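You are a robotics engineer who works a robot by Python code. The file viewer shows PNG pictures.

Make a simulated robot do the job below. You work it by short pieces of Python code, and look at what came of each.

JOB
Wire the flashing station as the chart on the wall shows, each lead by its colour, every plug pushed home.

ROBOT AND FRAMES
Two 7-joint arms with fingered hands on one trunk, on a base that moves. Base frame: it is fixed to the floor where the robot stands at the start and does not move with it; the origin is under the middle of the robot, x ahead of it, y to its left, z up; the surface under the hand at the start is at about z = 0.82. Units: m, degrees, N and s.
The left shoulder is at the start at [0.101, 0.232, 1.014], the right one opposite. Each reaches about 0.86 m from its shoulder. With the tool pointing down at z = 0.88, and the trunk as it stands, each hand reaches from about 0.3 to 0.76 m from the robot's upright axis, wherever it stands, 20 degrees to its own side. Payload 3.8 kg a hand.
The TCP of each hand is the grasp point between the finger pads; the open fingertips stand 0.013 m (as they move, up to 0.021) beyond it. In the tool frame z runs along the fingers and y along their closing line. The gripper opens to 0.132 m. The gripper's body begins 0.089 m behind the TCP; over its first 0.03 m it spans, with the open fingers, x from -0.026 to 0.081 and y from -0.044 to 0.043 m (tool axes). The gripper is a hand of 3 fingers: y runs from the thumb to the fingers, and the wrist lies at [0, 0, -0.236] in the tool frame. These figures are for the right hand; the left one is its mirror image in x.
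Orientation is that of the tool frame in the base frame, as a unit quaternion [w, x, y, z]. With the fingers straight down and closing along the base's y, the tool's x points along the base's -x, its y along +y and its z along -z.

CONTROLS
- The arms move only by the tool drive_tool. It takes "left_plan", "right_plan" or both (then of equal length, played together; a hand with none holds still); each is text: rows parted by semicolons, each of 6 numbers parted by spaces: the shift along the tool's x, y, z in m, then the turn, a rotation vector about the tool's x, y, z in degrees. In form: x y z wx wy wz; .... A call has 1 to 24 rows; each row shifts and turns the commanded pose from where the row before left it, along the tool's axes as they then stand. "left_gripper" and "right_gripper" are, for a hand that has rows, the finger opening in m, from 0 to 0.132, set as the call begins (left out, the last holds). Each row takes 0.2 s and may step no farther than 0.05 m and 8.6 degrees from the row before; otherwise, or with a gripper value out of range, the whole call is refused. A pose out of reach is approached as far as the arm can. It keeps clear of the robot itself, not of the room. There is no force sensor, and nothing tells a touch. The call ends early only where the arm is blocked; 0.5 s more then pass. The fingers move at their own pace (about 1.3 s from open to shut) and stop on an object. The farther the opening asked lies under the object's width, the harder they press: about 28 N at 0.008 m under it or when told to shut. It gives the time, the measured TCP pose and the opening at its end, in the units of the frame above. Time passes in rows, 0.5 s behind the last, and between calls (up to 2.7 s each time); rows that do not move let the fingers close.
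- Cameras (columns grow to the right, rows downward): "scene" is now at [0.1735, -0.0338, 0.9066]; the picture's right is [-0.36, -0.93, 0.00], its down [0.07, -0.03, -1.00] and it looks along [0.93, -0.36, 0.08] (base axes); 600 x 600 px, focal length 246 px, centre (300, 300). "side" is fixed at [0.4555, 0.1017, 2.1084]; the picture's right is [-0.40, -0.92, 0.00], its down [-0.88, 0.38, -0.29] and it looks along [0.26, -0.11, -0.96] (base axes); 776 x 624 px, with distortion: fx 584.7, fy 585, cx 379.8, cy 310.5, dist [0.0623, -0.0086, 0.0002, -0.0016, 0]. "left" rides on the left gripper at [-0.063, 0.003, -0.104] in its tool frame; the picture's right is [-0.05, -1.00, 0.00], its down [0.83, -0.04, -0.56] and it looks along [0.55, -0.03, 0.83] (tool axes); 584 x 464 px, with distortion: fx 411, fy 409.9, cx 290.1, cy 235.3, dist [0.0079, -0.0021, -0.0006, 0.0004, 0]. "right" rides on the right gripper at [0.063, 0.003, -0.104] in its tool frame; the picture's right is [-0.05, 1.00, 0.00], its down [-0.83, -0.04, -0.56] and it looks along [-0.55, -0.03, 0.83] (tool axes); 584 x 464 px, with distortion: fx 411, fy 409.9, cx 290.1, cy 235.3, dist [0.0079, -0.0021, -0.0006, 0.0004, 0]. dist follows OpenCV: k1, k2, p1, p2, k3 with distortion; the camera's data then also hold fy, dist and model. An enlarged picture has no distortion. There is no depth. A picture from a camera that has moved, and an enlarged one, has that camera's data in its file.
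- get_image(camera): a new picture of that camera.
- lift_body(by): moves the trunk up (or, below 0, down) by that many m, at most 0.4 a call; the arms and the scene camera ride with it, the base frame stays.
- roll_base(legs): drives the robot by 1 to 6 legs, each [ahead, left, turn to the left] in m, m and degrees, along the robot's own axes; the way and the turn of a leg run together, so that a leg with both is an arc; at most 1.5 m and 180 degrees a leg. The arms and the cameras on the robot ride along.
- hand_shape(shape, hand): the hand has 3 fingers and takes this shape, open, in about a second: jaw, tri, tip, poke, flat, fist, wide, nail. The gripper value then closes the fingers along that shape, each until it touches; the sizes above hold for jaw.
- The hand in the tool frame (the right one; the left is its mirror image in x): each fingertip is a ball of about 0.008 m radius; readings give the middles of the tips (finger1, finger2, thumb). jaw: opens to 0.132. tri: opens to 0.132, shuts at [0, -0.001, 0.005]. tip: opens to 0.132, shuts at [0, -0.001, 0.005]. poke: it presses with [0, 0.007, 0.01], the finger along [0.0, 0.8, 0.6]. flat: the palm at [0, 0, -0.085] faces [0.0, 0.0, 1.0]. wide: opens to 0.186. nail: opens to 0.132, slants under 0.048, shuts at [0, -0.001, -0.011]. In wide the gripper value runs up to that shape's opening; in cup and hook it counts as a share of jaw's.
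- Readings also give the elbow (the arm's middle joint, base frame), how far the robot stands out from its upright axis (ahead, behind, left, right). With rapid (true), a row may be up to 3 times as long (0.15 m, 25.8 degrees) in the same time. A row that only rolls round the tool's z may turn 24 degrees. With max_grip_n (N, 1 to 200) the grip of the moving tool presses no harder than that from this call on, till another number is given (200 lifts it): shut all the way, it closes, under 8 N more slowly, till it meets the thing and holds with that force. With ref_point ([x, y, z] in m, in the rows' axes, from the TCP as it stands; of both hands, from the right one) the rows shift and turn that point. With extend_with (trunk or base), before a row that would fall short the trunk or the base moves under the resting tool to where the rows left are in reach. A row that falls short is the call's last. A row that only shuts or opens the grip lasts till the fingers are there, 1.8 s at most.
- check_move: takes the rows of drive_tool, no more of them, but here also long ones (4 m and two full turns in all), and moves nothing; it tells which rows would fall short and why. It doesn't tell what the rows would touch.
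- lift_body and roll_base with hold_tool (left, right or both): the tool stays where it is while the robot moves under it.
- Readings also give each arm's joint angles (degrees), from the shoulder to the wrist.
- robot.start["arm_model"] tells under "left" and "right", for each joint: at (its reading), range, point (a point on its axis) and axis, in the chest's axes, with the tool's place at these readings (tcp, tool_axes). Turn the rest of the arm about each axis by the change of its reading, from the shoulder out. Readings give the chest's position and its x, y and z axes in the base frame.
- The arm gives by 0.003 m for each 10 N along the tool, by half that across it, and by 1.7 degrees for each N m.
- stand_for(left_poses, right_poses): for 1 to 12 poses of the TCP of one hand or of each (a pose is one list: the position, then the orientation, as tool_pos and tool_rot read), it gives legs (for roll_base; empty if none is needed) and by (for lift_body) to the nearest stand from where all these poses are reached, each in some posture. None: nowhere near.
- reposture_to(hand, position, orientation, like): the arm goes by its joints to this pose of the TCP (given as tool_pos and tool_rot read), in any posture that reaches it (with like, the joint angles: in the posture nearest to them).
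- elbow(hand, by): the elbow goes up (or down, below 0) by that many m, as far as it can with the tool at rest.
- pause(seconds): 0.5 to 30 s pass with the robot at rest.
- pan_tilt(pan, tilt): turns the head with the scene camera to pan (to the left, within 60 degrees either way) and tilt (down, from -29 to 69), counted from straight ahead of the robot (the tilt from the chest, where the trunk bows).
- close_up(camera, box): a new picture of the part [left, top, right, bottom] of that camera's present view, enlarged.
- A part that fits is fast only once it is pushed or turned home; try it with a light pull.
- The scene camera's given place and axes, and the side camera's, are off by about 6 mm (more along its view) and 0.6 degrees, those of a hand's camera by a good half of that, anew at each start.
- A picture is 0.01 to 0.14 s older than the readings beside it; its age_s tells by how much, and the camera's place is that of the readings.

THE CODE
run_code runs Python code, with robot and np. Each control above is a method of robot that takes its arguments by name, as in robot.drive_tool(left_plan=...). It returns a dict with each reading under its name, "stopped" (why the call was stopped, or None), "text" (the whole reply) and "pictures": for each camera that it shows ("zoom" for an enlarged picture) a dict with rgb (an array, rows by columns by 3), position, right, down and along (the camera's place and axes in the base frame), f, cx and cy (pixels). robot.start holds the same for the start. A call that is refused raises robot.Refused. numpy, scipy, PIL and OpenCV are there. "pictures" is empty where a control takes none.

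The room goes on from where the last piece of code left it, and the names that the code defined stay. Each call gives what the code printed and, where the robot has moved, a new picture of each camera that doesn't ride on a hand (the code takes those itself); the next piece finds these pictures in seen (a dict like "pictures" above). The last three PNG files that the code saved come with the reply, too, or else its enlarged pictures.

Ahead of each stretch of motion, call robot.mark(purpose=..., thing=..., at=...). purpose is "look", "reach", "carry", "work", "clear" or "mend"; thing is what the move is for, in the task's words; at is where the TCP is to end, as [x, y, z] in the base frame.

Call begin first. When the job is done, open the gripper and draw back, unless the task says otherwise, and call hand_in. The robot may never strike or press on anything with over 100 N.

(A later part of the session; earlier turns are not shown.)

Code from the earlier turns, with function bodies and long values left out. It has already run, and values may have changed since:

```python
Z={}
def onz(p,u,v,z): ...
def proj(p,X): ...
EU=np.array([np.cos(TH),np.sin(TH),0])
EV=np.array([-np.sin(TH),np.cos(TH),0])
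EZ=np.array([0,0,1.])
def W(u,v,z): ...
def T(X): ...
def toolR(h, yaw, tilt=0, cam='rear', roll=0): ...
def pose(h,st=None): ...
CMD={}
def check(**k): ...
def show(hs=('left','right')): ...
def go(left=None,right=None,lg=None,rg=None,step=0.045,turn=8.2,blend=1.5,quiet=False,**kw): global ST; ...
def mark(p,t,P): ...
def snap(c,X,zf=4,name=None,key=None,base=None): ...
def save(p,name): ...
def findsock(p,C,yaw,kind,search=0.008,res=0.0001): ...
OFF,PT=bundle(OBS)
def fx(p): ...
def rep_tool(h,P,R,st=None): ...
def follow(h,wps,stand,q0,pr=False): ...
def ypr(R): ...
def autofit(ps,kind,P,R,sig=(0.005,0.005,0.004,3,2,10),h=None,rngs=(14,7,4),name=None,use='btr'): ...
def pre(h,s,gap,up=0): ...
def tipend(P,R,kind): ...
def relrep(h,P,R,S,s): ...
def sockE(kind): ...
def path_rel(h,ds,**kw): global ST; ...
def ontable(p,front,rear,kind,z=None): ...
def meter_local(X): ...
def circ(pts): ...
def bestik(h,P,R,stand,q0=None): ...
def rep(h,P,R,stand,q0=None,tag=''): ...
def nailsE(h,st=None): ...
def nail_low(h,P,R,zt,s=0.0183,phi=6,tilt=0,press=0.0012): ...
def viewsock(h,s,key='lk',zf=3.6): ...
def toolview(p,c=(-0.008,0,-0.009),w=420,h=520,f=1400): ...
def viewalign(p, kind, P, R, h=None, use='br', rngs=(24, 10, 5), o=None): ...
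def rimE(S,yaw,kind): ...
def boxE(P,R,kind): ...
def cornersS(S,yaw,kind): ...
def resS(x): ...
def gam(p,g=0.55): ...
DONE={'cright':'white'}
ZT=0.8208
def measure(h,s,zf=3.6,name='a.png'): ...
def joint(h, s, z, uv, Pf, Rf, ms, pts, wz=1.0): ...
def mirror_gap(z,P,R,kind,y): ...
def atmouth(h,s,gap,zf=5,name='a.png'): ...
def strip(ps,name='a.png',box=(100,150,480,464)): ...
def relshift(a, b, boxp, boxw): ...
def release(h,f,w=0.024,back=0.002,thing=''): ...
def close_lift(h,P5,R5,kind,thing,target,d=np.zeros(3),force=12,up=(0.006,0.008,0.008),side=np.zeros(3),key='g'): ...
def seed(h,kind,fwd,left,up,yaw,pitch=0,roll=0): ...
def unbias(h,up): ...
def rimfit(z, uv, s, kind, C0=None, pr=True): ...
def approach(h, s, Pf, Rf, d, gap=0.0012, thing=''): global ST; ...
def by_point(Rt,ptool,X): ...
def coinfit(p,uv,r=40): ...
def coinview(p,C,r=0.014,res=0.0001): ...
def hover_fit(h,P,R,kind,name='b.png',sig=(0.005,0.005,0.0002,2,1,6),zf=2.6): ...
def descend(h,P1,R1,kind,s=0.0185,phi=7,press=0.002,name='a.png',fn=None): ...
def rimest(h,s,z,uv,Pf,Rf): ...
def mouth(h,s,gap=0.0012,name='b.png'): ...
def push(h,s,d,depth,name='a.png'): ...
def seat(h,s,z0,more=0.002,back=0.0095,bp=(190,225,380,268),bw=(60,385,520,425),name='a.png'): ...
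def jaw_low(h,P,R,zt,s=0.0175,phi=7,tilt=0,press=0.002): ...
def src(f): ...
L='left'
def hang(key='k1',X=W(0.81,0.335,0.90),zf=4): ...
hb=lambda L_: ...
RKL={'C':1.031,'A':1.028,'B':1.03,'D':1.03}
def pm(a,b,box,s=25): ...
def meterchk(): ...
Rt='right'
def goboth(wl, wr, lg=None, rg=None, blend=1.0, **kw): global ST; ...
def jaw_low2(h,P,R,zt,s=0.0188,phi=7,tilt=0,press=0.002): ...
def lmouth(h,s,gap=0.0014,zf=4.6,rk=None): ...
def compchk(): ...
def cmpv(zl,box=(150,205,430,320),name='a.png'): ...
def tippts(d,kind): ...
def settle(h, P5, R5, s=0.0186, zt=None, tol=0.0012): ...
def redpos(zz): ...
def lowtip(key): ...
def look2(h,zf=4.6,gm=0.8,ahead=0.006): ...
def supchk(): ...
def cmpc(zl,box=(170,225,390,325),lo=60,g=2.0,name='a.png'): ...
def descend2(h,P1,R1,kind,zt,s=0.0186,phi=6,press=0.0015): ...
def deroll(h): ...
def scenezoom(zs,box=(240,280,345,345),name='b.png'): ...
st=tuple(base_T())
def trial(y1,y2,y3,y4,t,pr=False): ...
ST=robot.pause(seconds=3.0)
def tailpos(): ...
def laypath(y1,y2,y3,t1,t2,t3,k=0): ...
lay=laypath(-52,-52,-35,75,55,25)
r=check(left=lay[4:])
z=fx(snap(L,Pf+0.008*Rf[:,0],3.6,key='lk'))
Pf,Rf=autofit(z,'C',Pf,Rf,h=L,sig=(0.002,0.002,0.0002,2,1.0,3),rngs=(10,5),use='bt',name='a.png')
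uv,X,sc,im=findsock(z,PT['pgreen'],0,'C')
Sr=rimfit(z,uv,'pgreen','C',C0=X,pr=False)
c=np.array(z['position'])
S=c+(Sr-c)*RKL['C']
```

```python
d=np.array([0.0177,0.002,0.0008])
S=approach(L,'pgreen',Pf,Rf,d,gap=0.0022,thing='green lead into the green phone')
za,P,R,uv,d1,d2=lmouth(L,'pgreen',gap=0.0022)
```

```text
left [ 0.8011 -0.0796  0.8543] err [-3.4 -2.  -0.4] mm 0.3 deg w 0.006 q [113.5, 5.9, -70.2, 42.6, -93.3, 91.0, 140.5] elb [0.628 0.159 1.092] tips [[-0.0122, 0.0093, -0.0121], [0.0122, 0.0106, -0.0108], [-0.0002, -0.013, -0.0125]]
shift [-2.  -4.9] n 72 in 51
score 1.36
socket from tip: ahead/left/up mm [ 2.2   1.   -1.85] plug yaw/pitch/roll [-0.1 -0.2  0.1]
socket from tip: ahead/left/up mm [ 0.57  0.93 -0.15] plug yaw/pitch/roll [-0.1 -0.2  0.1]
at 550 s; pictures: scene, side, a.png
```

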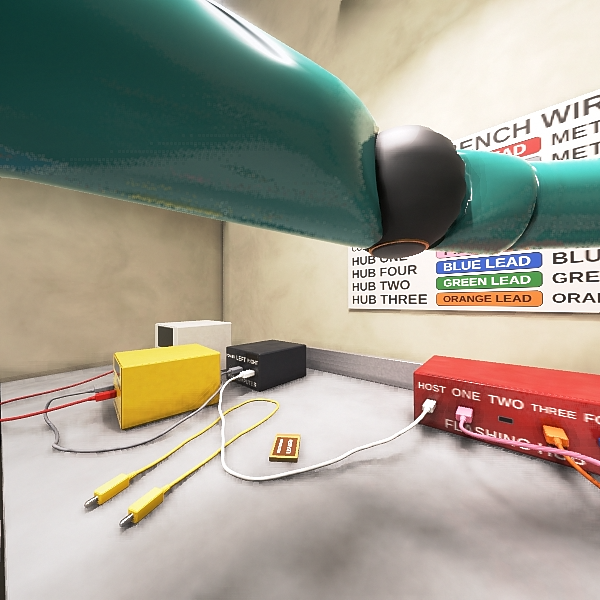

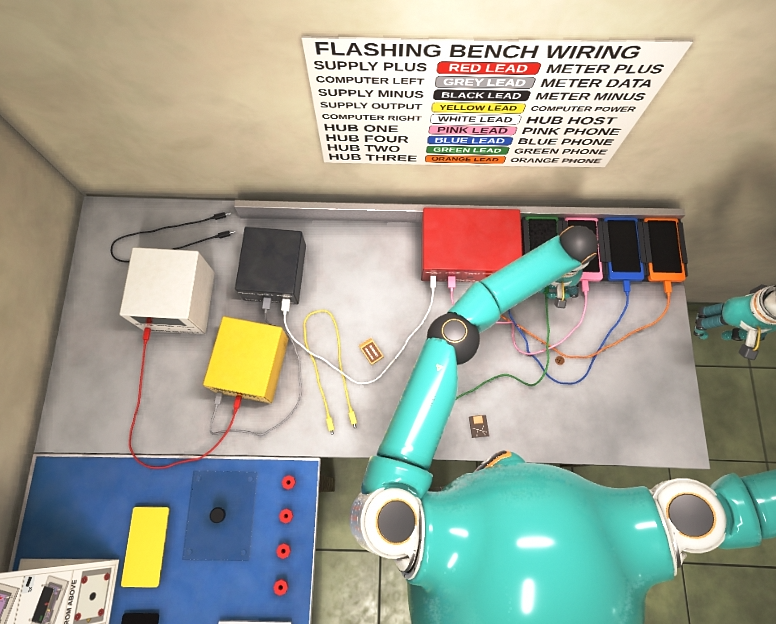

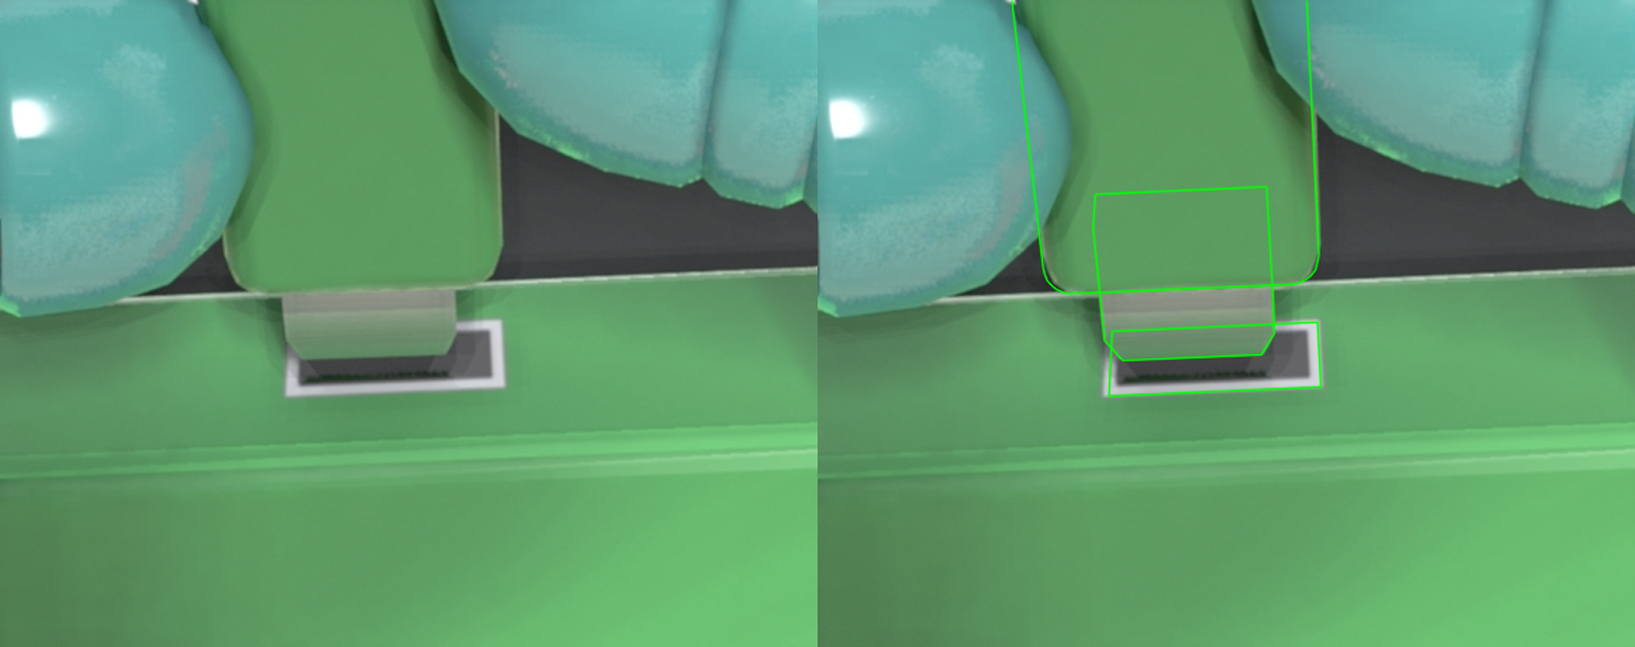

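```python
f_=EU
zw=snap('side',W(0.90,-0.10,0.86),6,key='p3')
mark('work','push green lead home into the green phone',CMD[L][0]+0.014*f_)
path_rel(L,[0.00095*EV-0.0002*EZ-0.0002*f_,0.001*f_]+[0.003*f_]*4); show((L,))
z0,_=viewsock(L,'pgreen',zf=4); save(gam(z0,0.8),'a.png')
```

```text
left [ 0.8095 -0.0787  0.854 ] err [-7.8 -2.1 -0.5] mm 0.4 deg w 0.006 q [114.2, 4.1, -70.2, 37.0, -93.1, 90.8, 136.8] elb [0.621 0.147 1.093] tips [[-0.0119, 0.0104, -0.011], [0.0116, 0.0103, -0.0107], [-0.0002, -0.013, -0.0125]]
at 551 s; pictures: scene, side, a.png
```

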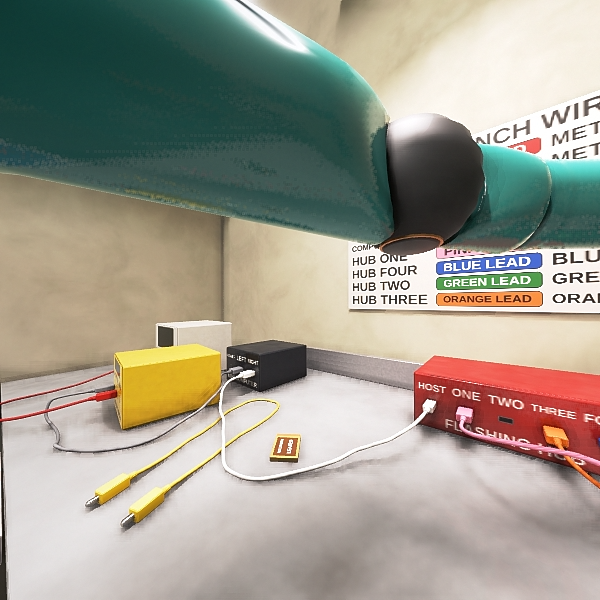

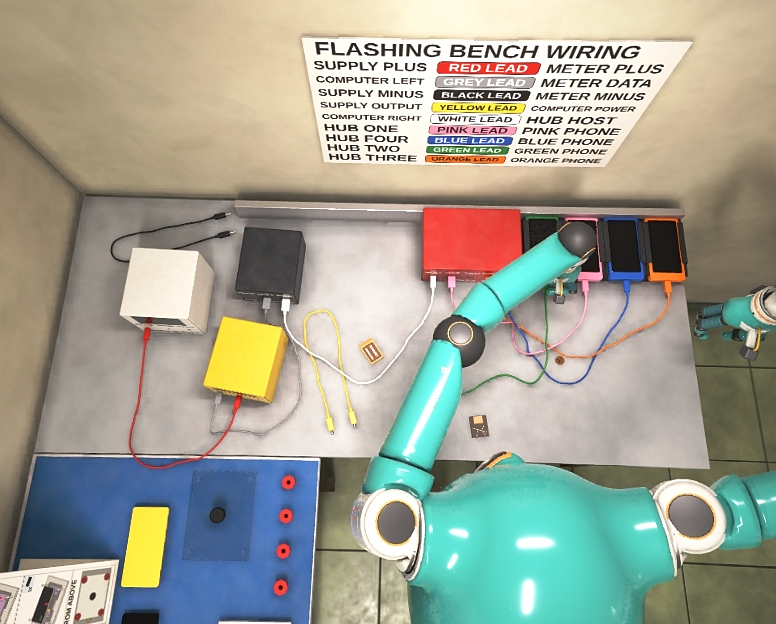

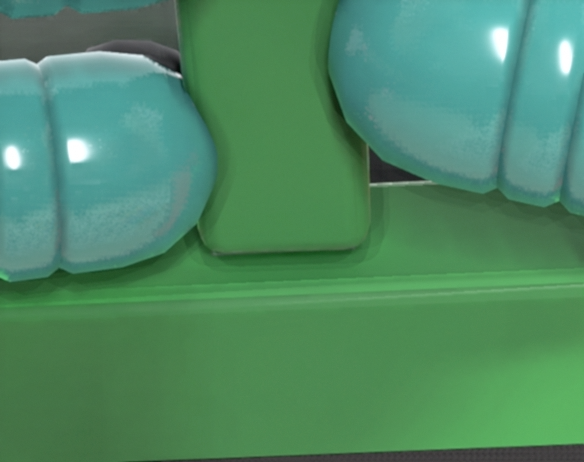

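```python
path_rel(L,[0.002*f_]*2); show((L,))
z1,_=viewsock(L,'pgreen',zf=4); cmpc([z0,z1],box=(180,215,420,315),lo=30,g=1.8)
print(relshift(z0,z1,(225,225,375,262),(380,262,540,305)))
```

```text
left [ 0.8121 -0.0787  0.8542] err [-9.2 -2.1 -0.3] mm 0.5 deg w 0.0055 q [114.6, 3.1, -70.2, 34.6, -92.9, 90.8, 135.6] elb [0.621 0.142 1.096] tips [[-0.0119, 0.0104, -0.011], [0.0116, 0.0103, -0.0107], [-0.0002, -0.013, -0.0125]]
[(np.int64(4), np.int64(-6), 0.94), (np.int64(-12), np.int64(-14), 0.96)]
at 552 s; pictures: scene, side, a.png
```

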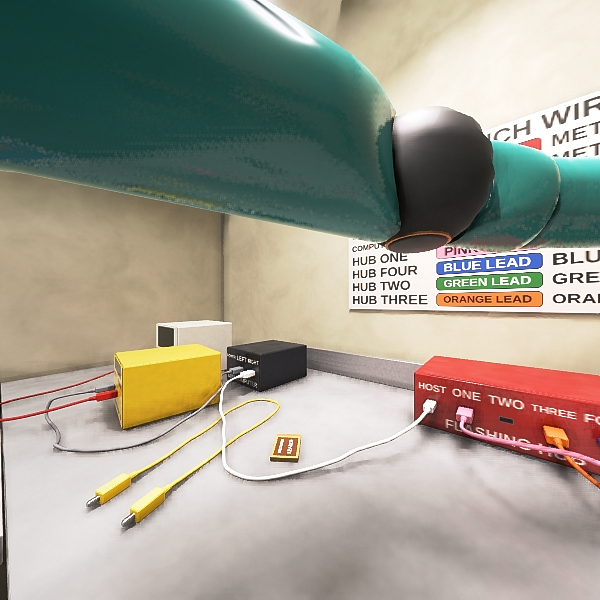

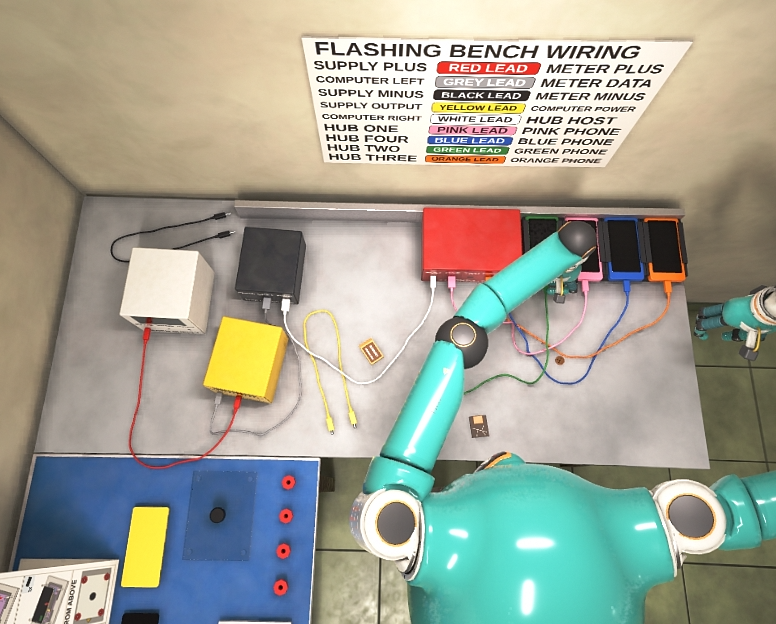

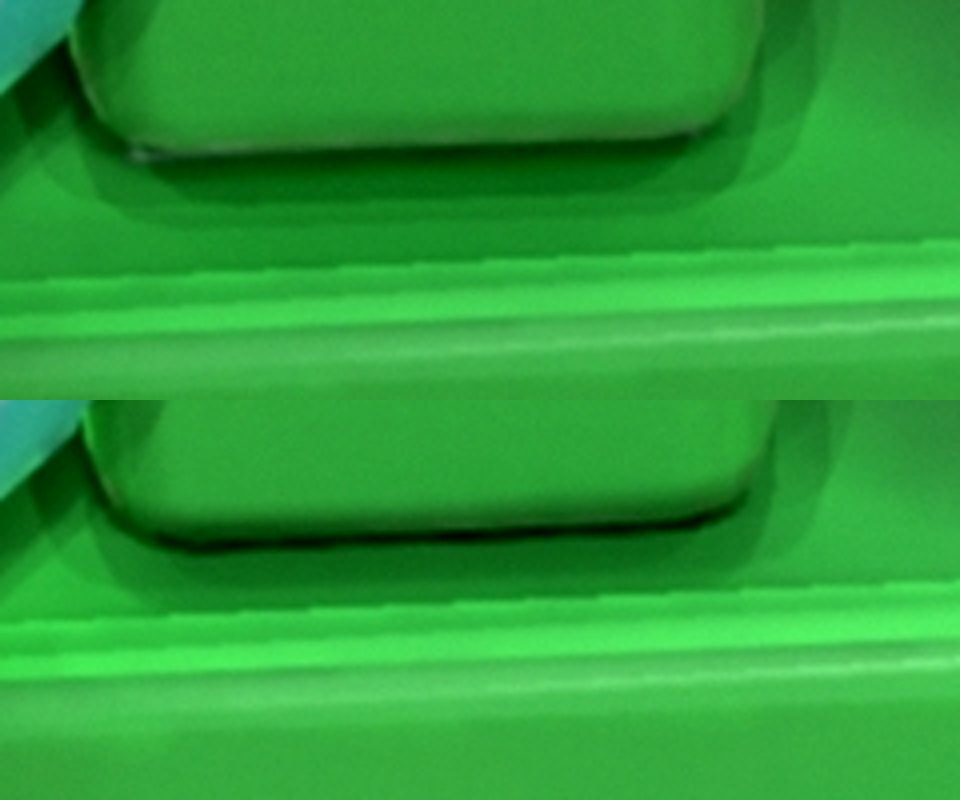

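```python
path_rel(L,[0.002*f_]); show((L,))
z2,_=viewsock(L,'pgreen',zf=4); snap('side',W(0.90,-0.10,0.86),6,key='p3')
mark('work','light pull on green lead in the green phone',CMD[L][0]-0.011*f_)
path_rel(L,[-0.0053*f_]*2); show((L,))
z3,_=viewsock(L,'pgreen',zf=4)
cmpc([z1,z2,z3],box=(180,220,420,300),lo=30,g=1.8)
for zz in (z2,z3): print(relshift(z1,zz,(230,220,380,257),(385,250,540,292)))
zw=snap('side',W(0.90,-0.10,0.86),6,key='p4'); save(np.hstack([Z['p3']['rgb'][:400,150:500],zw['rgb'][:400,150:500]]),'b.png')
```

```text
left [ 0.8124 -0.0789  0.8543] err [-10.9  -2.3  -0.2] mm 0.5 deg w 0.0055 q [114.7, 2.9, -70.2, 34.2, -92.9, 90.8, 135.3] elb [0.62  0.141 1.095] tips [[-0.0119, 0.0104, -0.011], [0.0116, 0.0103, -0.0107], [-0.0002, -0.013, -0.0125]]
left [ 0.8075 -0.0781  0.8541] err [-5.1 -1.4 -0.4] mm 0.3 deg w 0.0056 q [113.9, 5.3, -70.2, 39.9, -93.1, 90.8, 138.6] elb [0.626 0.156 1.094] tips [[-0.0119, 0.0104, -0.011], [0.0116, 0.0103, -0.0107], [-0.0002, -0.013, -0.0125]]
[(np.int64(2), np.int64(-5), 0.99), (np.int64(-8), np.int64(-5), 0.98)]
[(np.int64(-4), np.int64(4), 0.98), (np.int64(2), np.int64(5), 0.95)]
at 554 s; pictures: scene, side, a.png, b.png
```

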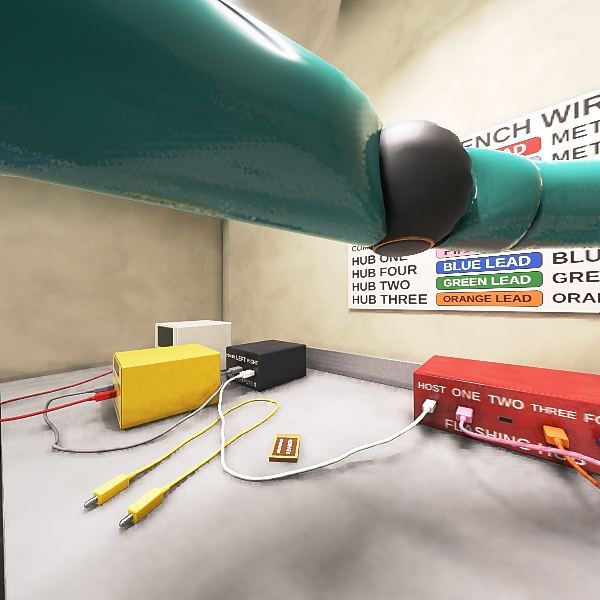

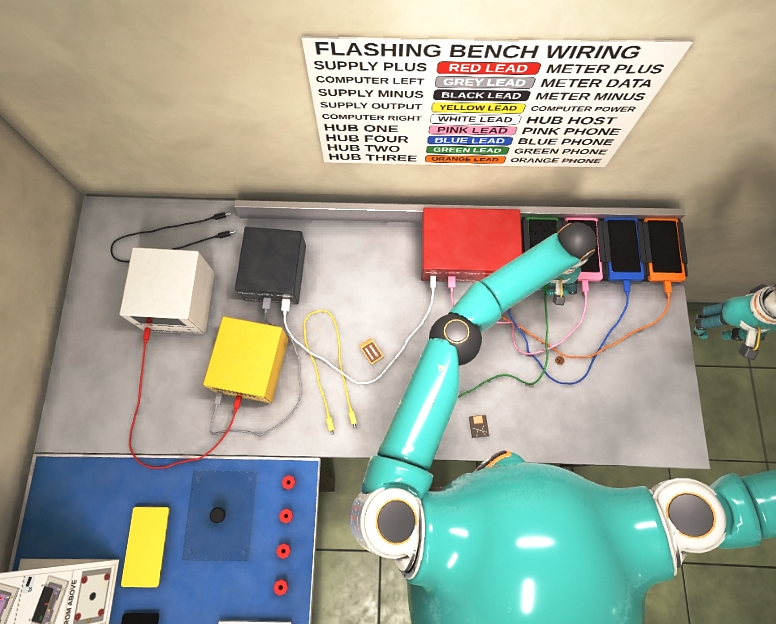

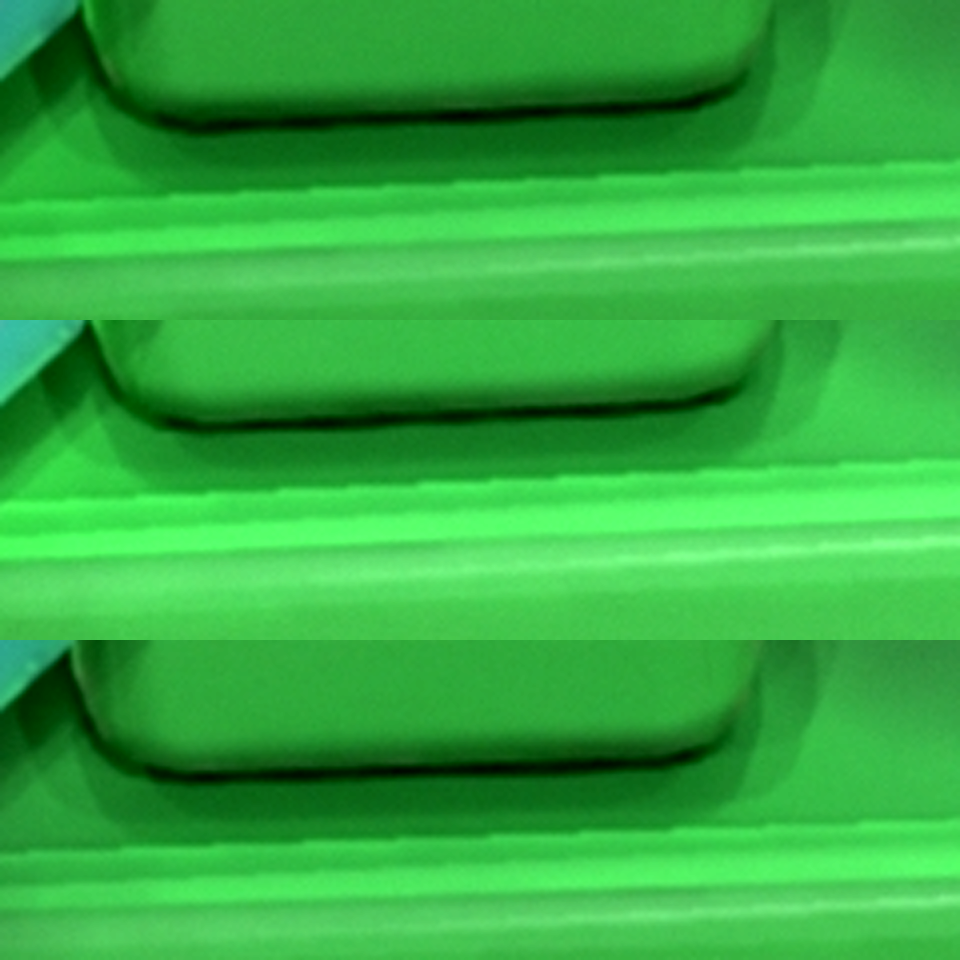

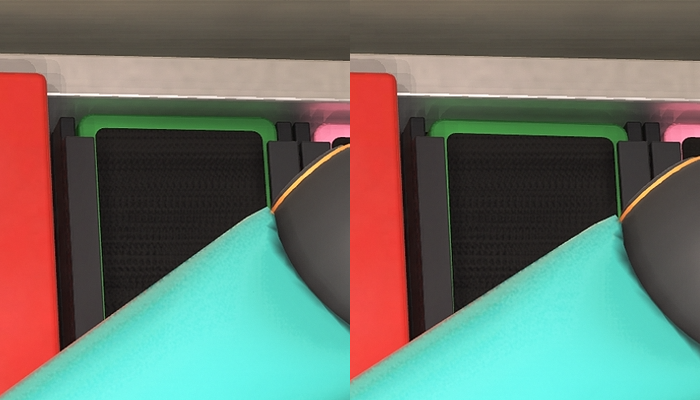

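```python
DONE['pgreen']='green'
Pc,Rc=release(L,EU,w=0.022,back=0.002,thing='green lead in the green phone')
wl=[(Pc+0.045*EZ-0.006*EU,Rc,0.02),(W(0.74,0.0,1.0),toolR(L,-30)),(W(0.64,0.30,1.03),toolR(L,-95)),(W(0.53,0.52,1.02),toolR(L,-160))]
Pr,Rr=pose(Rt)
wr=[(W(0.665,-0.30,1.035),toolR(Rt,10),0.004),(W(0.66,-0.10,1.02),toolR(Rt,60),0.025)]
r1=check(left=wl); r2=check(right=wr); o=follow(L,[CMD[L]]+wl,st,ST['left_joint angles'])
if 'every row' in r1['text'] and 'every row' in r2['text']:
    goboth(wl,wr,blend=1.2)
    zp=snap('side',W(0.51,0.24,0.825),6,key='p1'); save(gam(zp,1.0),'a.png')
    zs=snap('scene',W(0.51,0.24,0.825),4,key='s1'); save(gam(zs,0.9),'b.png')
```

```text
N 23 every row is in reach
left fingertips at the last pose, as now bent (base frame): [[0.71, 0.264, 1.032], [0.687, 0.267, 1.031], [0.696, 0.232, 1.033]]
N 20 every row is in reach
right fingertips at the last pose, as now bent (base frame): [[0.536, -0.358, 1.015], [0.556, -0.345, 1.015], [0.569, -0.383, 1.016]]
[0.25 0.03 2.4 ] N 23 worst 0.0 0.0 at 4 qmin [106.   4. -72.  36. -93.  91. -56.] qmax [121. 132. -59. 126. -63. 101. 141.]
rows 23
left [0.5286 0.5204 1.0181] err [-1.4  0.4 -1.9] mm 0.4 deg w 0.0221 q [97.1, 133.9, -65.3, 121.1, -62.8, 91.7, -58.5] elb [0.234 0.555 1.235] tips [[-0.0121, 0.0187, -0.0112], [0.0118, 0.0187, -0.0112], [0.0013, -0.0201, -0.0115]]
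right [ 0.6598 -0.0991  1.021 ] err [-0.2  0.9  1. ] mm 0.4 deg w 0.0217 q [117.0, 69.9, -63.0, 120.3, 111.8, -99.2, -67.4] elb [ 0.598 -0.385  1.199] tips [[0.0121, 0.0188, 0.0053], [-0.0115, 0.0193, 0.0047], [-0.0008, -0.0196, 0.0041]]
at 560 s; pictures: scene, side, a.png, b.png
```

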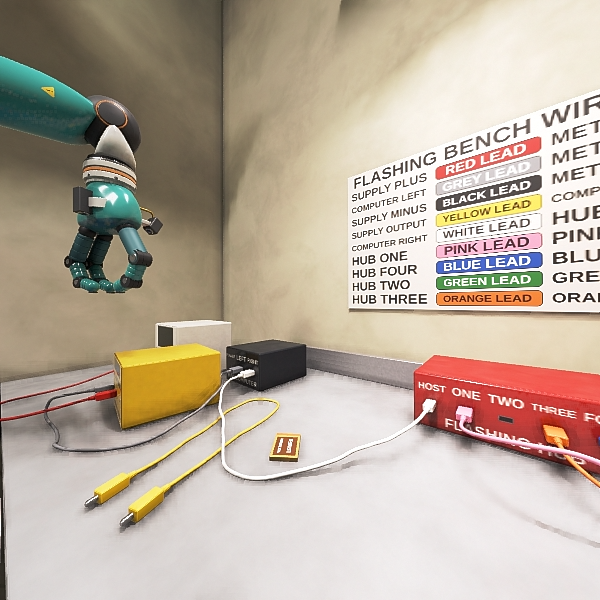

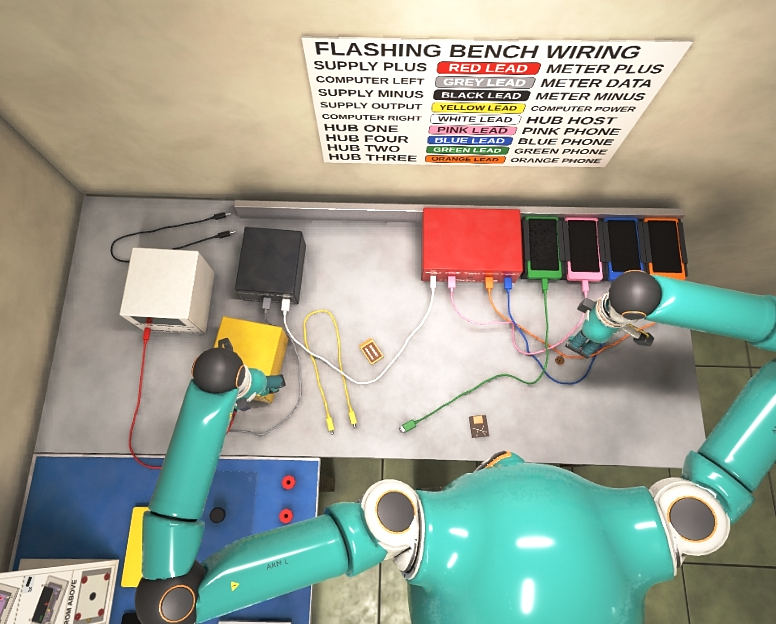

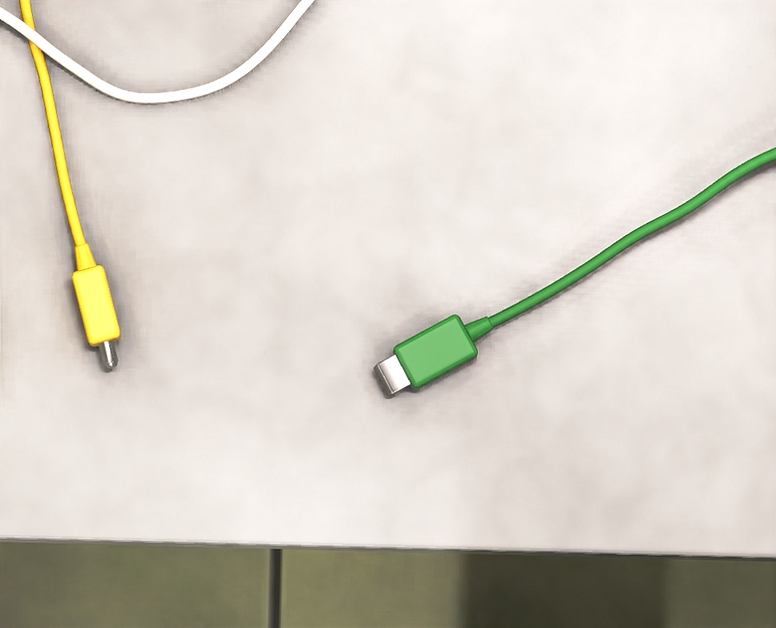

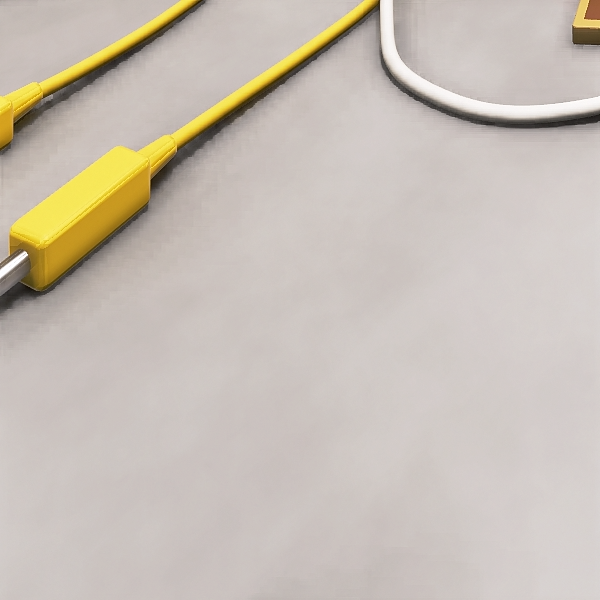

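```python
PA,RA=ontable(zp,(405,367),(467,334),'A'); PA=PA+0.0025*EU+0.0008*EV; print(T(PA).round(4),ypr(RA).round(1))
Pg,Rg=jaw_low2(Rt,PA,RA,ZT,s=0.0190,phi=6,press=0.0012)
wr=[(Pg+0.10*EZ+0.02*EU-0.03*EV,toolR(Rt,ypr(RA)[0]-2)),(Pg+0.035*EZ,Rg,0.022)]
r=check(right=wr)
if 'every row' in r['text']:
    mark('reach','green lead, large plug',Pg)
    go(right=wr,rg=0.025,blend=1.2)
    P1,R1=hover_fit(Rt,PA,RA,'A')
```

```text
[0.4937 0.2346 0.8258] [118.8   0.    0. ]
N 13 every row is in reach
right fingertips at the last pose, as now bent (base frame): [[0.53, -0.028, 0.863], [0.526, -0.004, 0.863], [0.566, -0.009, 0.864]]
rows 12 clock 562.3
right [0.5    0.2173 0.8684] err [-2.1 -0.3  0.4] mm 0.3 deg w 0.0236 q [120.1, 5.8, -77.5, 99.7, 91.8, -85.8, -93.3] elb [ 0.634 -0.05   1.126] tips [[0.0115, 0.0196, 0.0058], [-0.0116, 0.0203, 0.0065], [-0.0002, -0.0217, 0.0038]]
auto dx [-0.07  0.79  0.04] [ 0.3 -0.2 -0. ] sd [0.16 0.12 0.2 ] [1.4 0.8 0.3] n 93 in 76
[0.493  0.2341 0.8258] [118.7  -0.2   0.3]
at 562 s; pictures: scene, side, b.png
```

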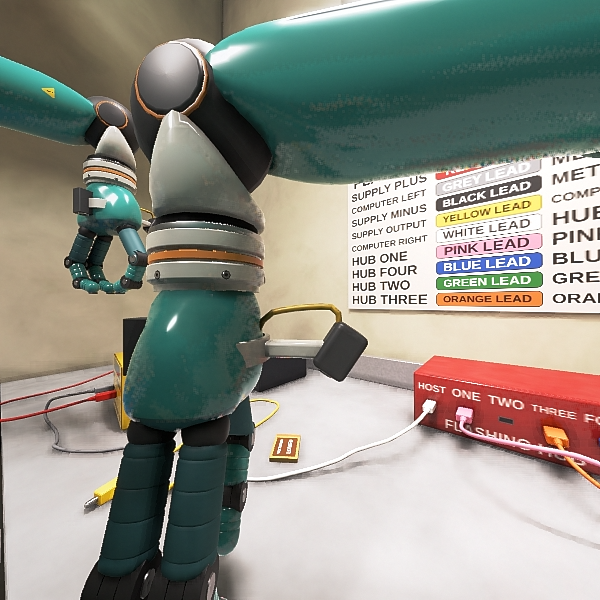

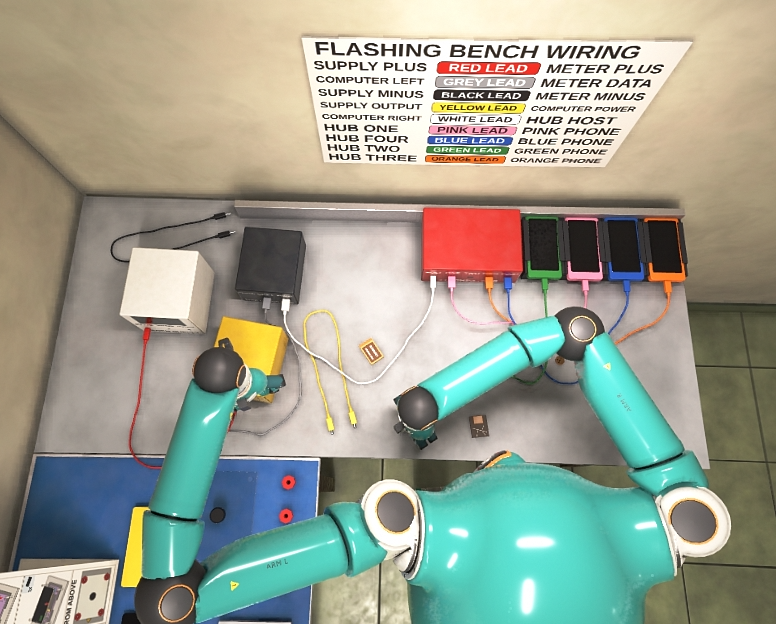

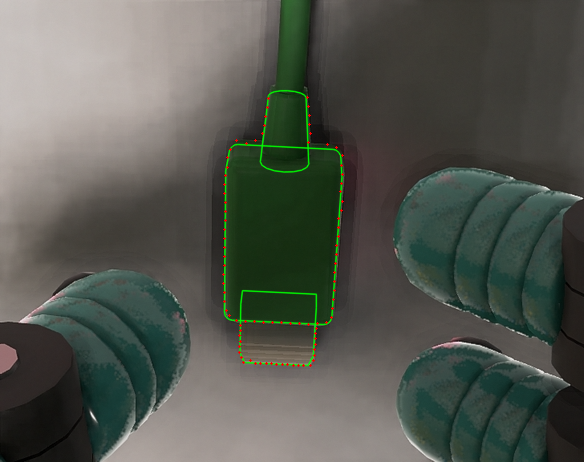

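```python
P5,R5=descend2(Rt,P1,R1,'A',ZT,s=0.0188,phi=6,press=0.0008)
```

```text
rows 5 clock 563.8
right [0.5029 0.2157 0.8346] err [-0.6 -1.8  1.6] mm 0.2 deg w 0.0237 q [116.9, 5.3, -80.9, 99.8, 87.8, -83.1, -93.1] elb [ 0.633 -0.05   1.106] tips [[0.012, 0.0199, 0.0054], [-0.0119, 0.0196, 0.0044], [-0.0002, -0.0217, 0.0038]]
auto dx [-2.09 -0.64  0.58] [ 0.2 -0.7  0. ] sd [0.33 0.11 0.41] [1.4 0.8 0.3] n 105 in 76
in hand: front face fwd/left/up mm [18.56 -2.79 -8.27] yaw/pitch(down+)/roll [-6.1 -0.7  0.6]
at 564 s; pictures: scene, side, a.png
```

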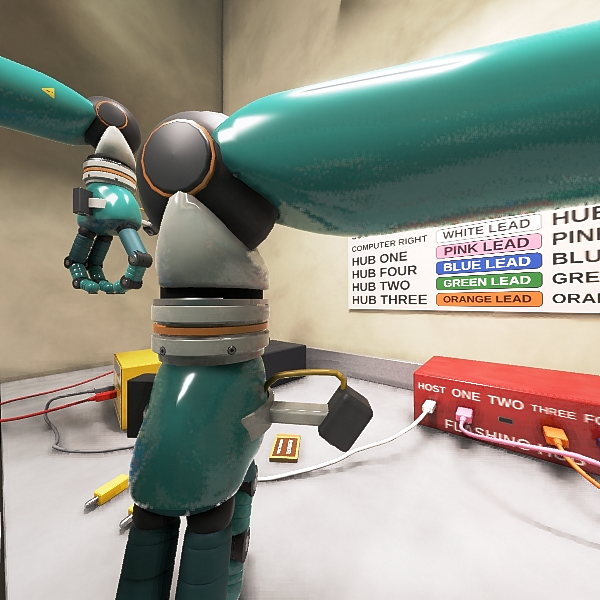

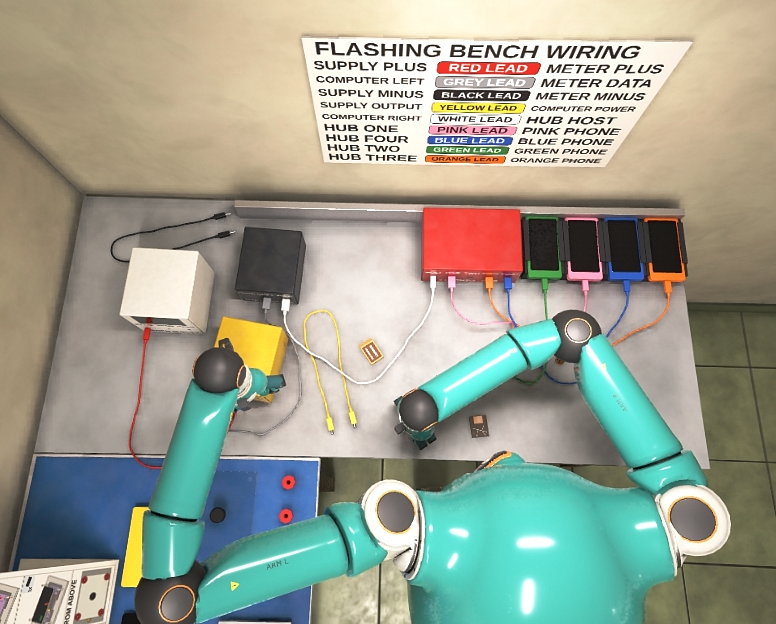

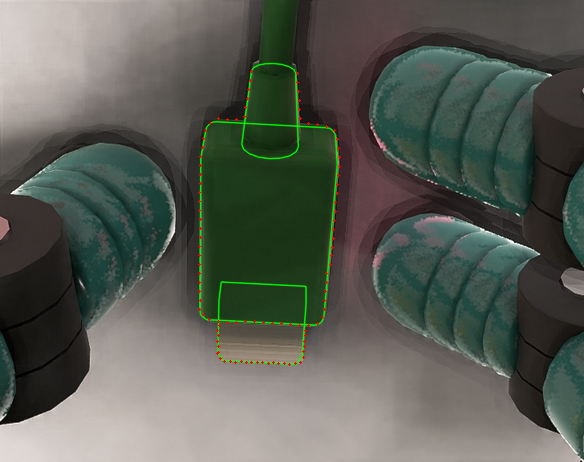

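```python
r=close_lift(Rt,P5,R5,'A','green lead to hub TWO',PT['two']-0.03*EU,key='g')
zs=snap('scene',W(0.75,0.08,0.85),3,key='s1'); save(gam(zs,0.9),'b.png')
```

```text
right [0.5017 0.2188 0.8545] err [-1.8  1.3 -0.5] mm 0.2 deg w 0.0114 q [118.6, 5.7, -78.6, 100.1, 89.7, -84.8, -93.0] elb [ 0.636 -0.051  1.118] tips [[0.0121, 0.0125, 0.0053], [-0.0126, 0.0136, 0.0047], [0.0, -0.0131, 0.0034]]
auto dx [-0.41  0.57  1.6 ] [-2.6  0.3 -4.9] sd [0.58 0.08 0.75] [1.3 0.7 0.2] n 72 in 62
in hand: front face fwd/left/up mm [18.19 -2.2  -6.68] yaw/pitch(down+)/roll [-11.   -0.5  -2. ]
at 566 s; pictures: scene, side, a.png, b.png
```

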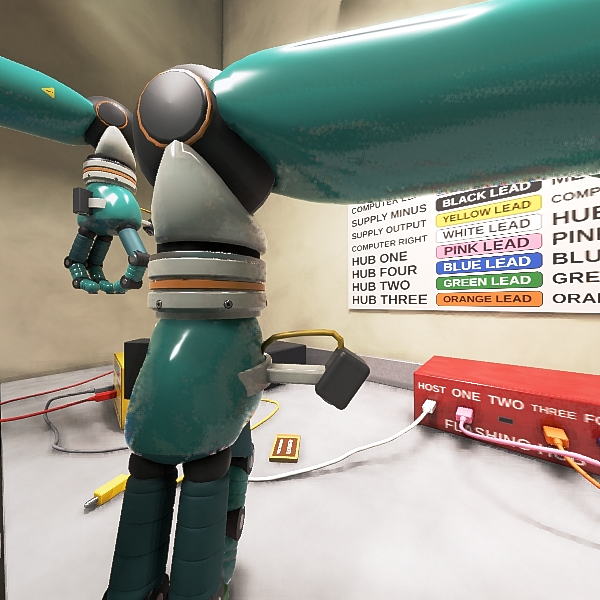

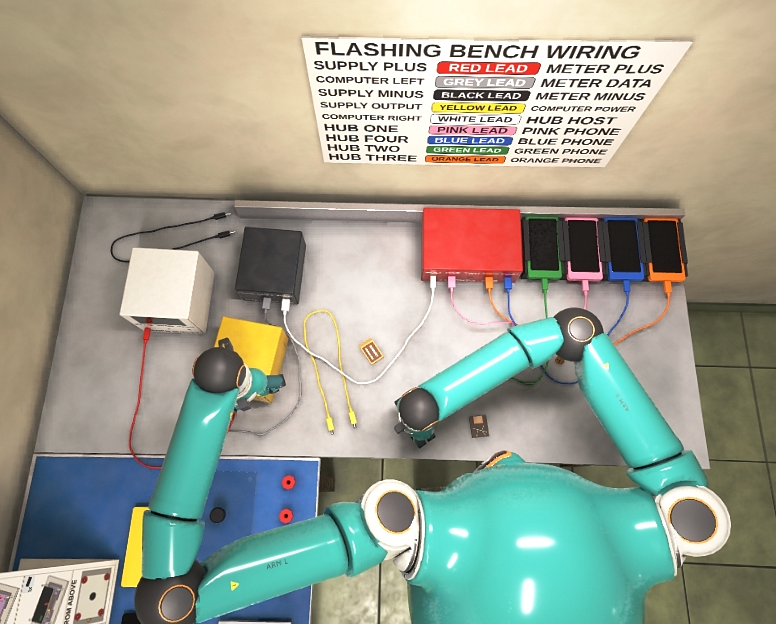

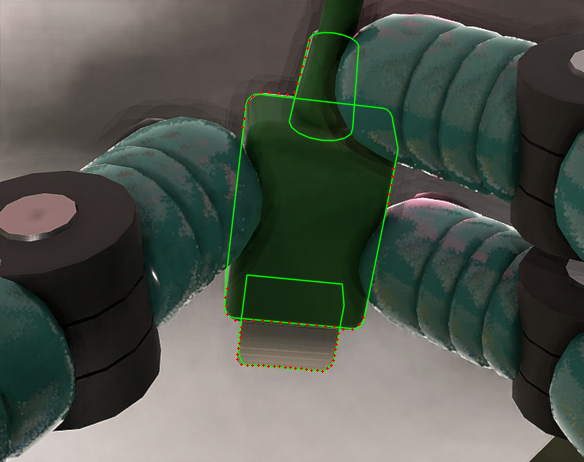

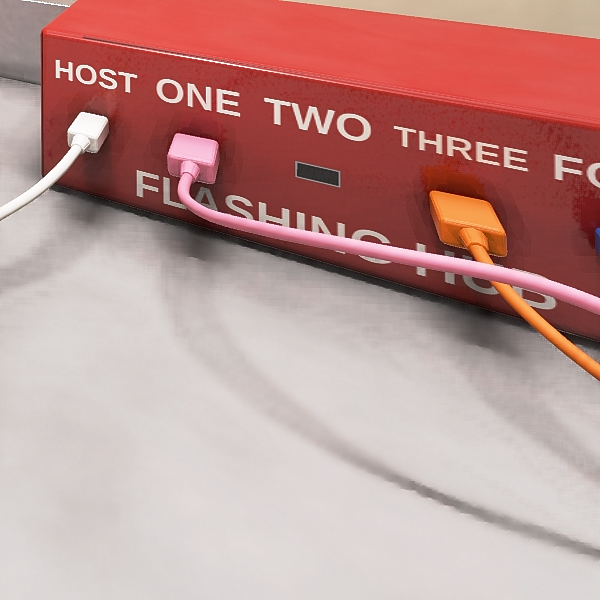

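```python
zz=snap('side',W(0.76,0.07,0.86),6,key='p3'); save(gam(zz,1.0),'a.png')
def pinkpts(z):
    im=z['rgb'].astype(int); m=(im[...,0]>190)&(im[...,2]>im[...,1]+15)&(im[...,1]>90)&(im[...,2]>140); ys,xs=np.nonzero(m); return np.c_[xs,ys]
A=pinkpts(zz); Bp=np.array([(190,205),(230,232),(300,245),(400,258),(500,276),(590,300)],float)
from scipy.spatial import cKDTree
tr=cKDTree(A)
for b in Bp:
    zsS=np.linspace(0.83,0.93,201); X=np.array([onz(zs,b[0],b[1],zq) for zq in zsS]); dd,_=tr.query(proj(zz,X)); ok=dd<1.0
    print(b,[T(x).round(3).tolist() for x in X[ok][::6]])
```

```text
[190. 205.] [[0.831, 0.132, 0.83], [0.824, 0.131, 0.833], [0.818, 0.131, 0.836], [0.811, 0.13, 0.839], [0.804, 0.129, 0.842], [0.797, 0.129, 0.845], [0.791, 0.128, 0.848], [0.764, 0.126, 0.86], [0.757, 0.125, 0.863], [0.75, 0.125, 0.866]]
[230. 232.] [[0.739, 0.112, 0.865], [0.733, 0.112, 0.868]]
[300. 245.] [[0.722, 0.094, 0.876]]
[400. 258.] [[0.714, 0.072, 0.884]]
[500. 276.] [[0.717, 0.053, 0.885]]
[590. 300.] [[0.718, 0.037, 0.885]]
at 566 s; pictures: a.png
```

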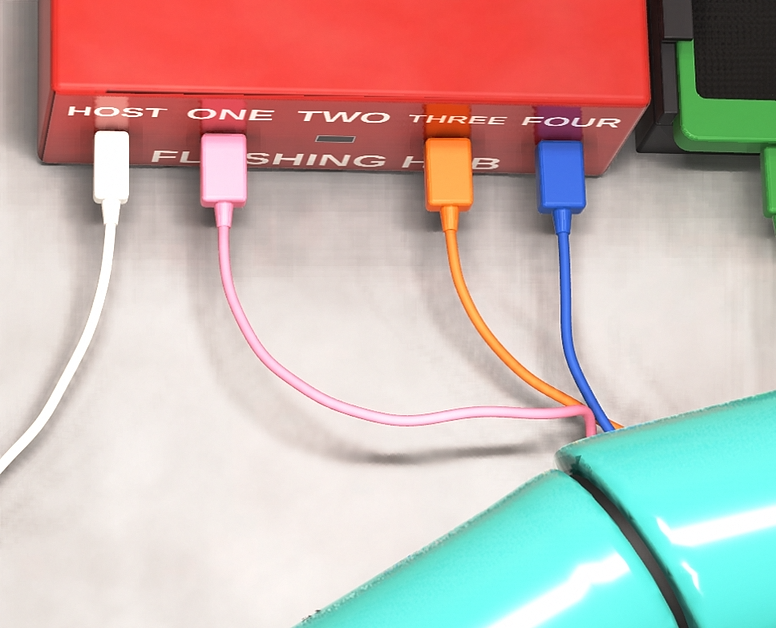

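```python
unbias(Rt,-7.6)
Pp,Rp=pre(Rt,'two',0.012); print(T(Pp))
wr=[(W(0.55,0.19,0.92),toolR(Rt,92),0.03),(W(0.66,0.12,0.945),toolR(Rt,35),0.035),(Pp-0.018*EU+0.06*EZ,Rp,0.03),(Pp-0.004*EU+0.008*EZ,Rp,0.02),(Pp,Rp,0.008)]
r=check(right=wr)
if 'every row' in r['text']:
    go(right=wr,blend=1.0)
    z,zs,Pf,Rf,uv,X,im=measure(Rt,'two'); S,d=rimest(Rt,'two',z,uv,Pf,Rf)
    zs=fx(snap('scene',PT['two']-0.02*EU,6,key='m2')); save(gam(zs,0.8),'b.png')
```

```text
hold [-18.9  -2.2   7.6]
[0.7901 0.0871 0.8687]
N 21 every row is in reach
right fingertips at the last pose, as now bent (base frame): [[0.745, -0.237, 0.864], [0.769, -0.241, 0.864], [0.751, -0.264, 0.865]]
rows 20 clock 570.3
right [0.789  0.0877 0.8683] err [-1.1  0.6 -0.4] mm 0.3 deg w 0.0114 q [114.4, 31.7, -80.1, 76.5, 95.5, -83.8, -29.6] elb [ 0.67  -0.193  1.126] tips [[0.0121, 0.0125, 0.0053], [-0.0126, 0.0136, 0.0047], [0.0, -0.0131, 0.0034]]
auto dx [0.49 0.19 0.01] [-1.6  0.1  0.5] sd [0.19 0.14 0.2 ] [1.1 1.  0.5] n 35 in 29
in hand: front face fwd/left/up mm [19.39 -2.15 -7.59] yaw/pitch(down+)/roll [-10.6  -0.3  -3.6]
socket px [243.5 414.1] [0.831  0.0874 0.8623] score 1.67
socket from tip: ahead/left/up mm [12.64 -2.4   1.61] plug yaw/pitch/roll [ 0.7 -0.  -1.7]
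by size: [0.8327 0.0875 0.8605] socket from tip: ahead/left/up mm [14.29 -2.24 -0.22] plug yaw/pitch/roll [ 0.7 -0.  -1.7]
at 570 s; pictures: scene, side, a.png, b.png
```

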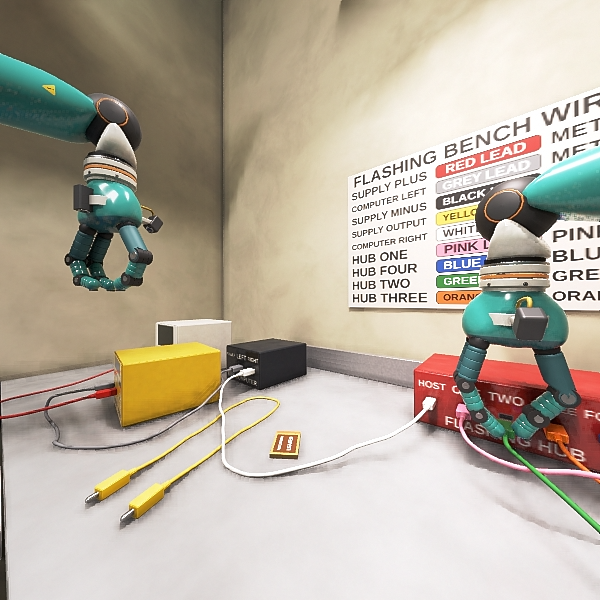

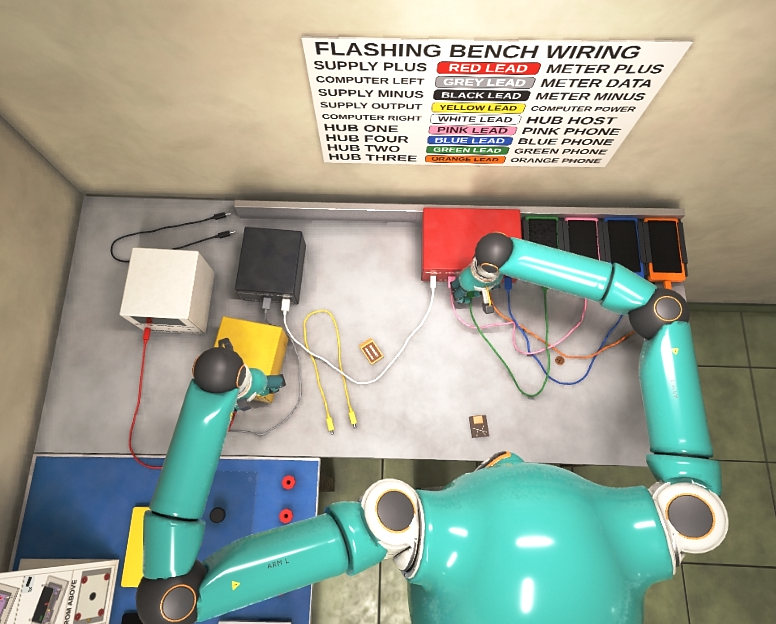

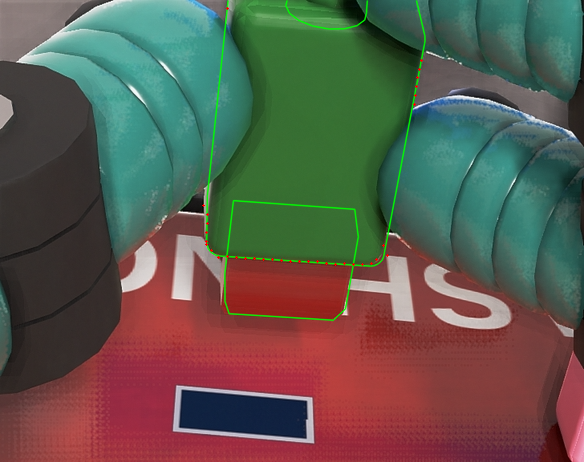

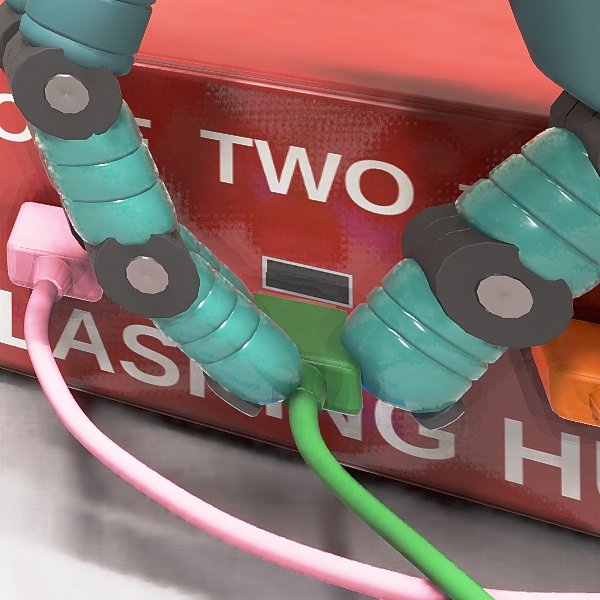

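```python
d=np.array([0.0134,-0.0023,0.0007])
S=approach(Rt,'two',Pf,Rf,d,gap=0.002,thing='green lead into hub TWO')
za,zs,P,R,d1,d2=mouth(Rt,'two',gap=0.002)
```

```text
right [0.8011 0.0848 0.869 ] err [-0.4 -0.2 -0.4] mm 0.4 deg w 0.0114 q [113.7, 32.2, -79.2, 74.4, 95.8, -83.1, -31.5] elb [ 0.671 -0.197  1.121] tips [[0.0121, 0.0125, 0.0053], [-0.0126, 0.0136, 0.0047], [0.0, -0.0131, 0.0034]]
shift [0.2 1. ] n 45 in 33
score 1.01
socket from tip: ahead/left/up mm [ 2.    1.65 -1.65] plug yaw/pitch/roll [ 0.1  0.3 -0.1]
by size: [0.8322 0.0879 0.8597] socket from tip: ahead/left/up mm [ 1.68  1.23 -1.54] plug yaw/pitch/roll [ 0.1  0.3 -0.1]
at 571 s; pictures: scene, side, b.png
```

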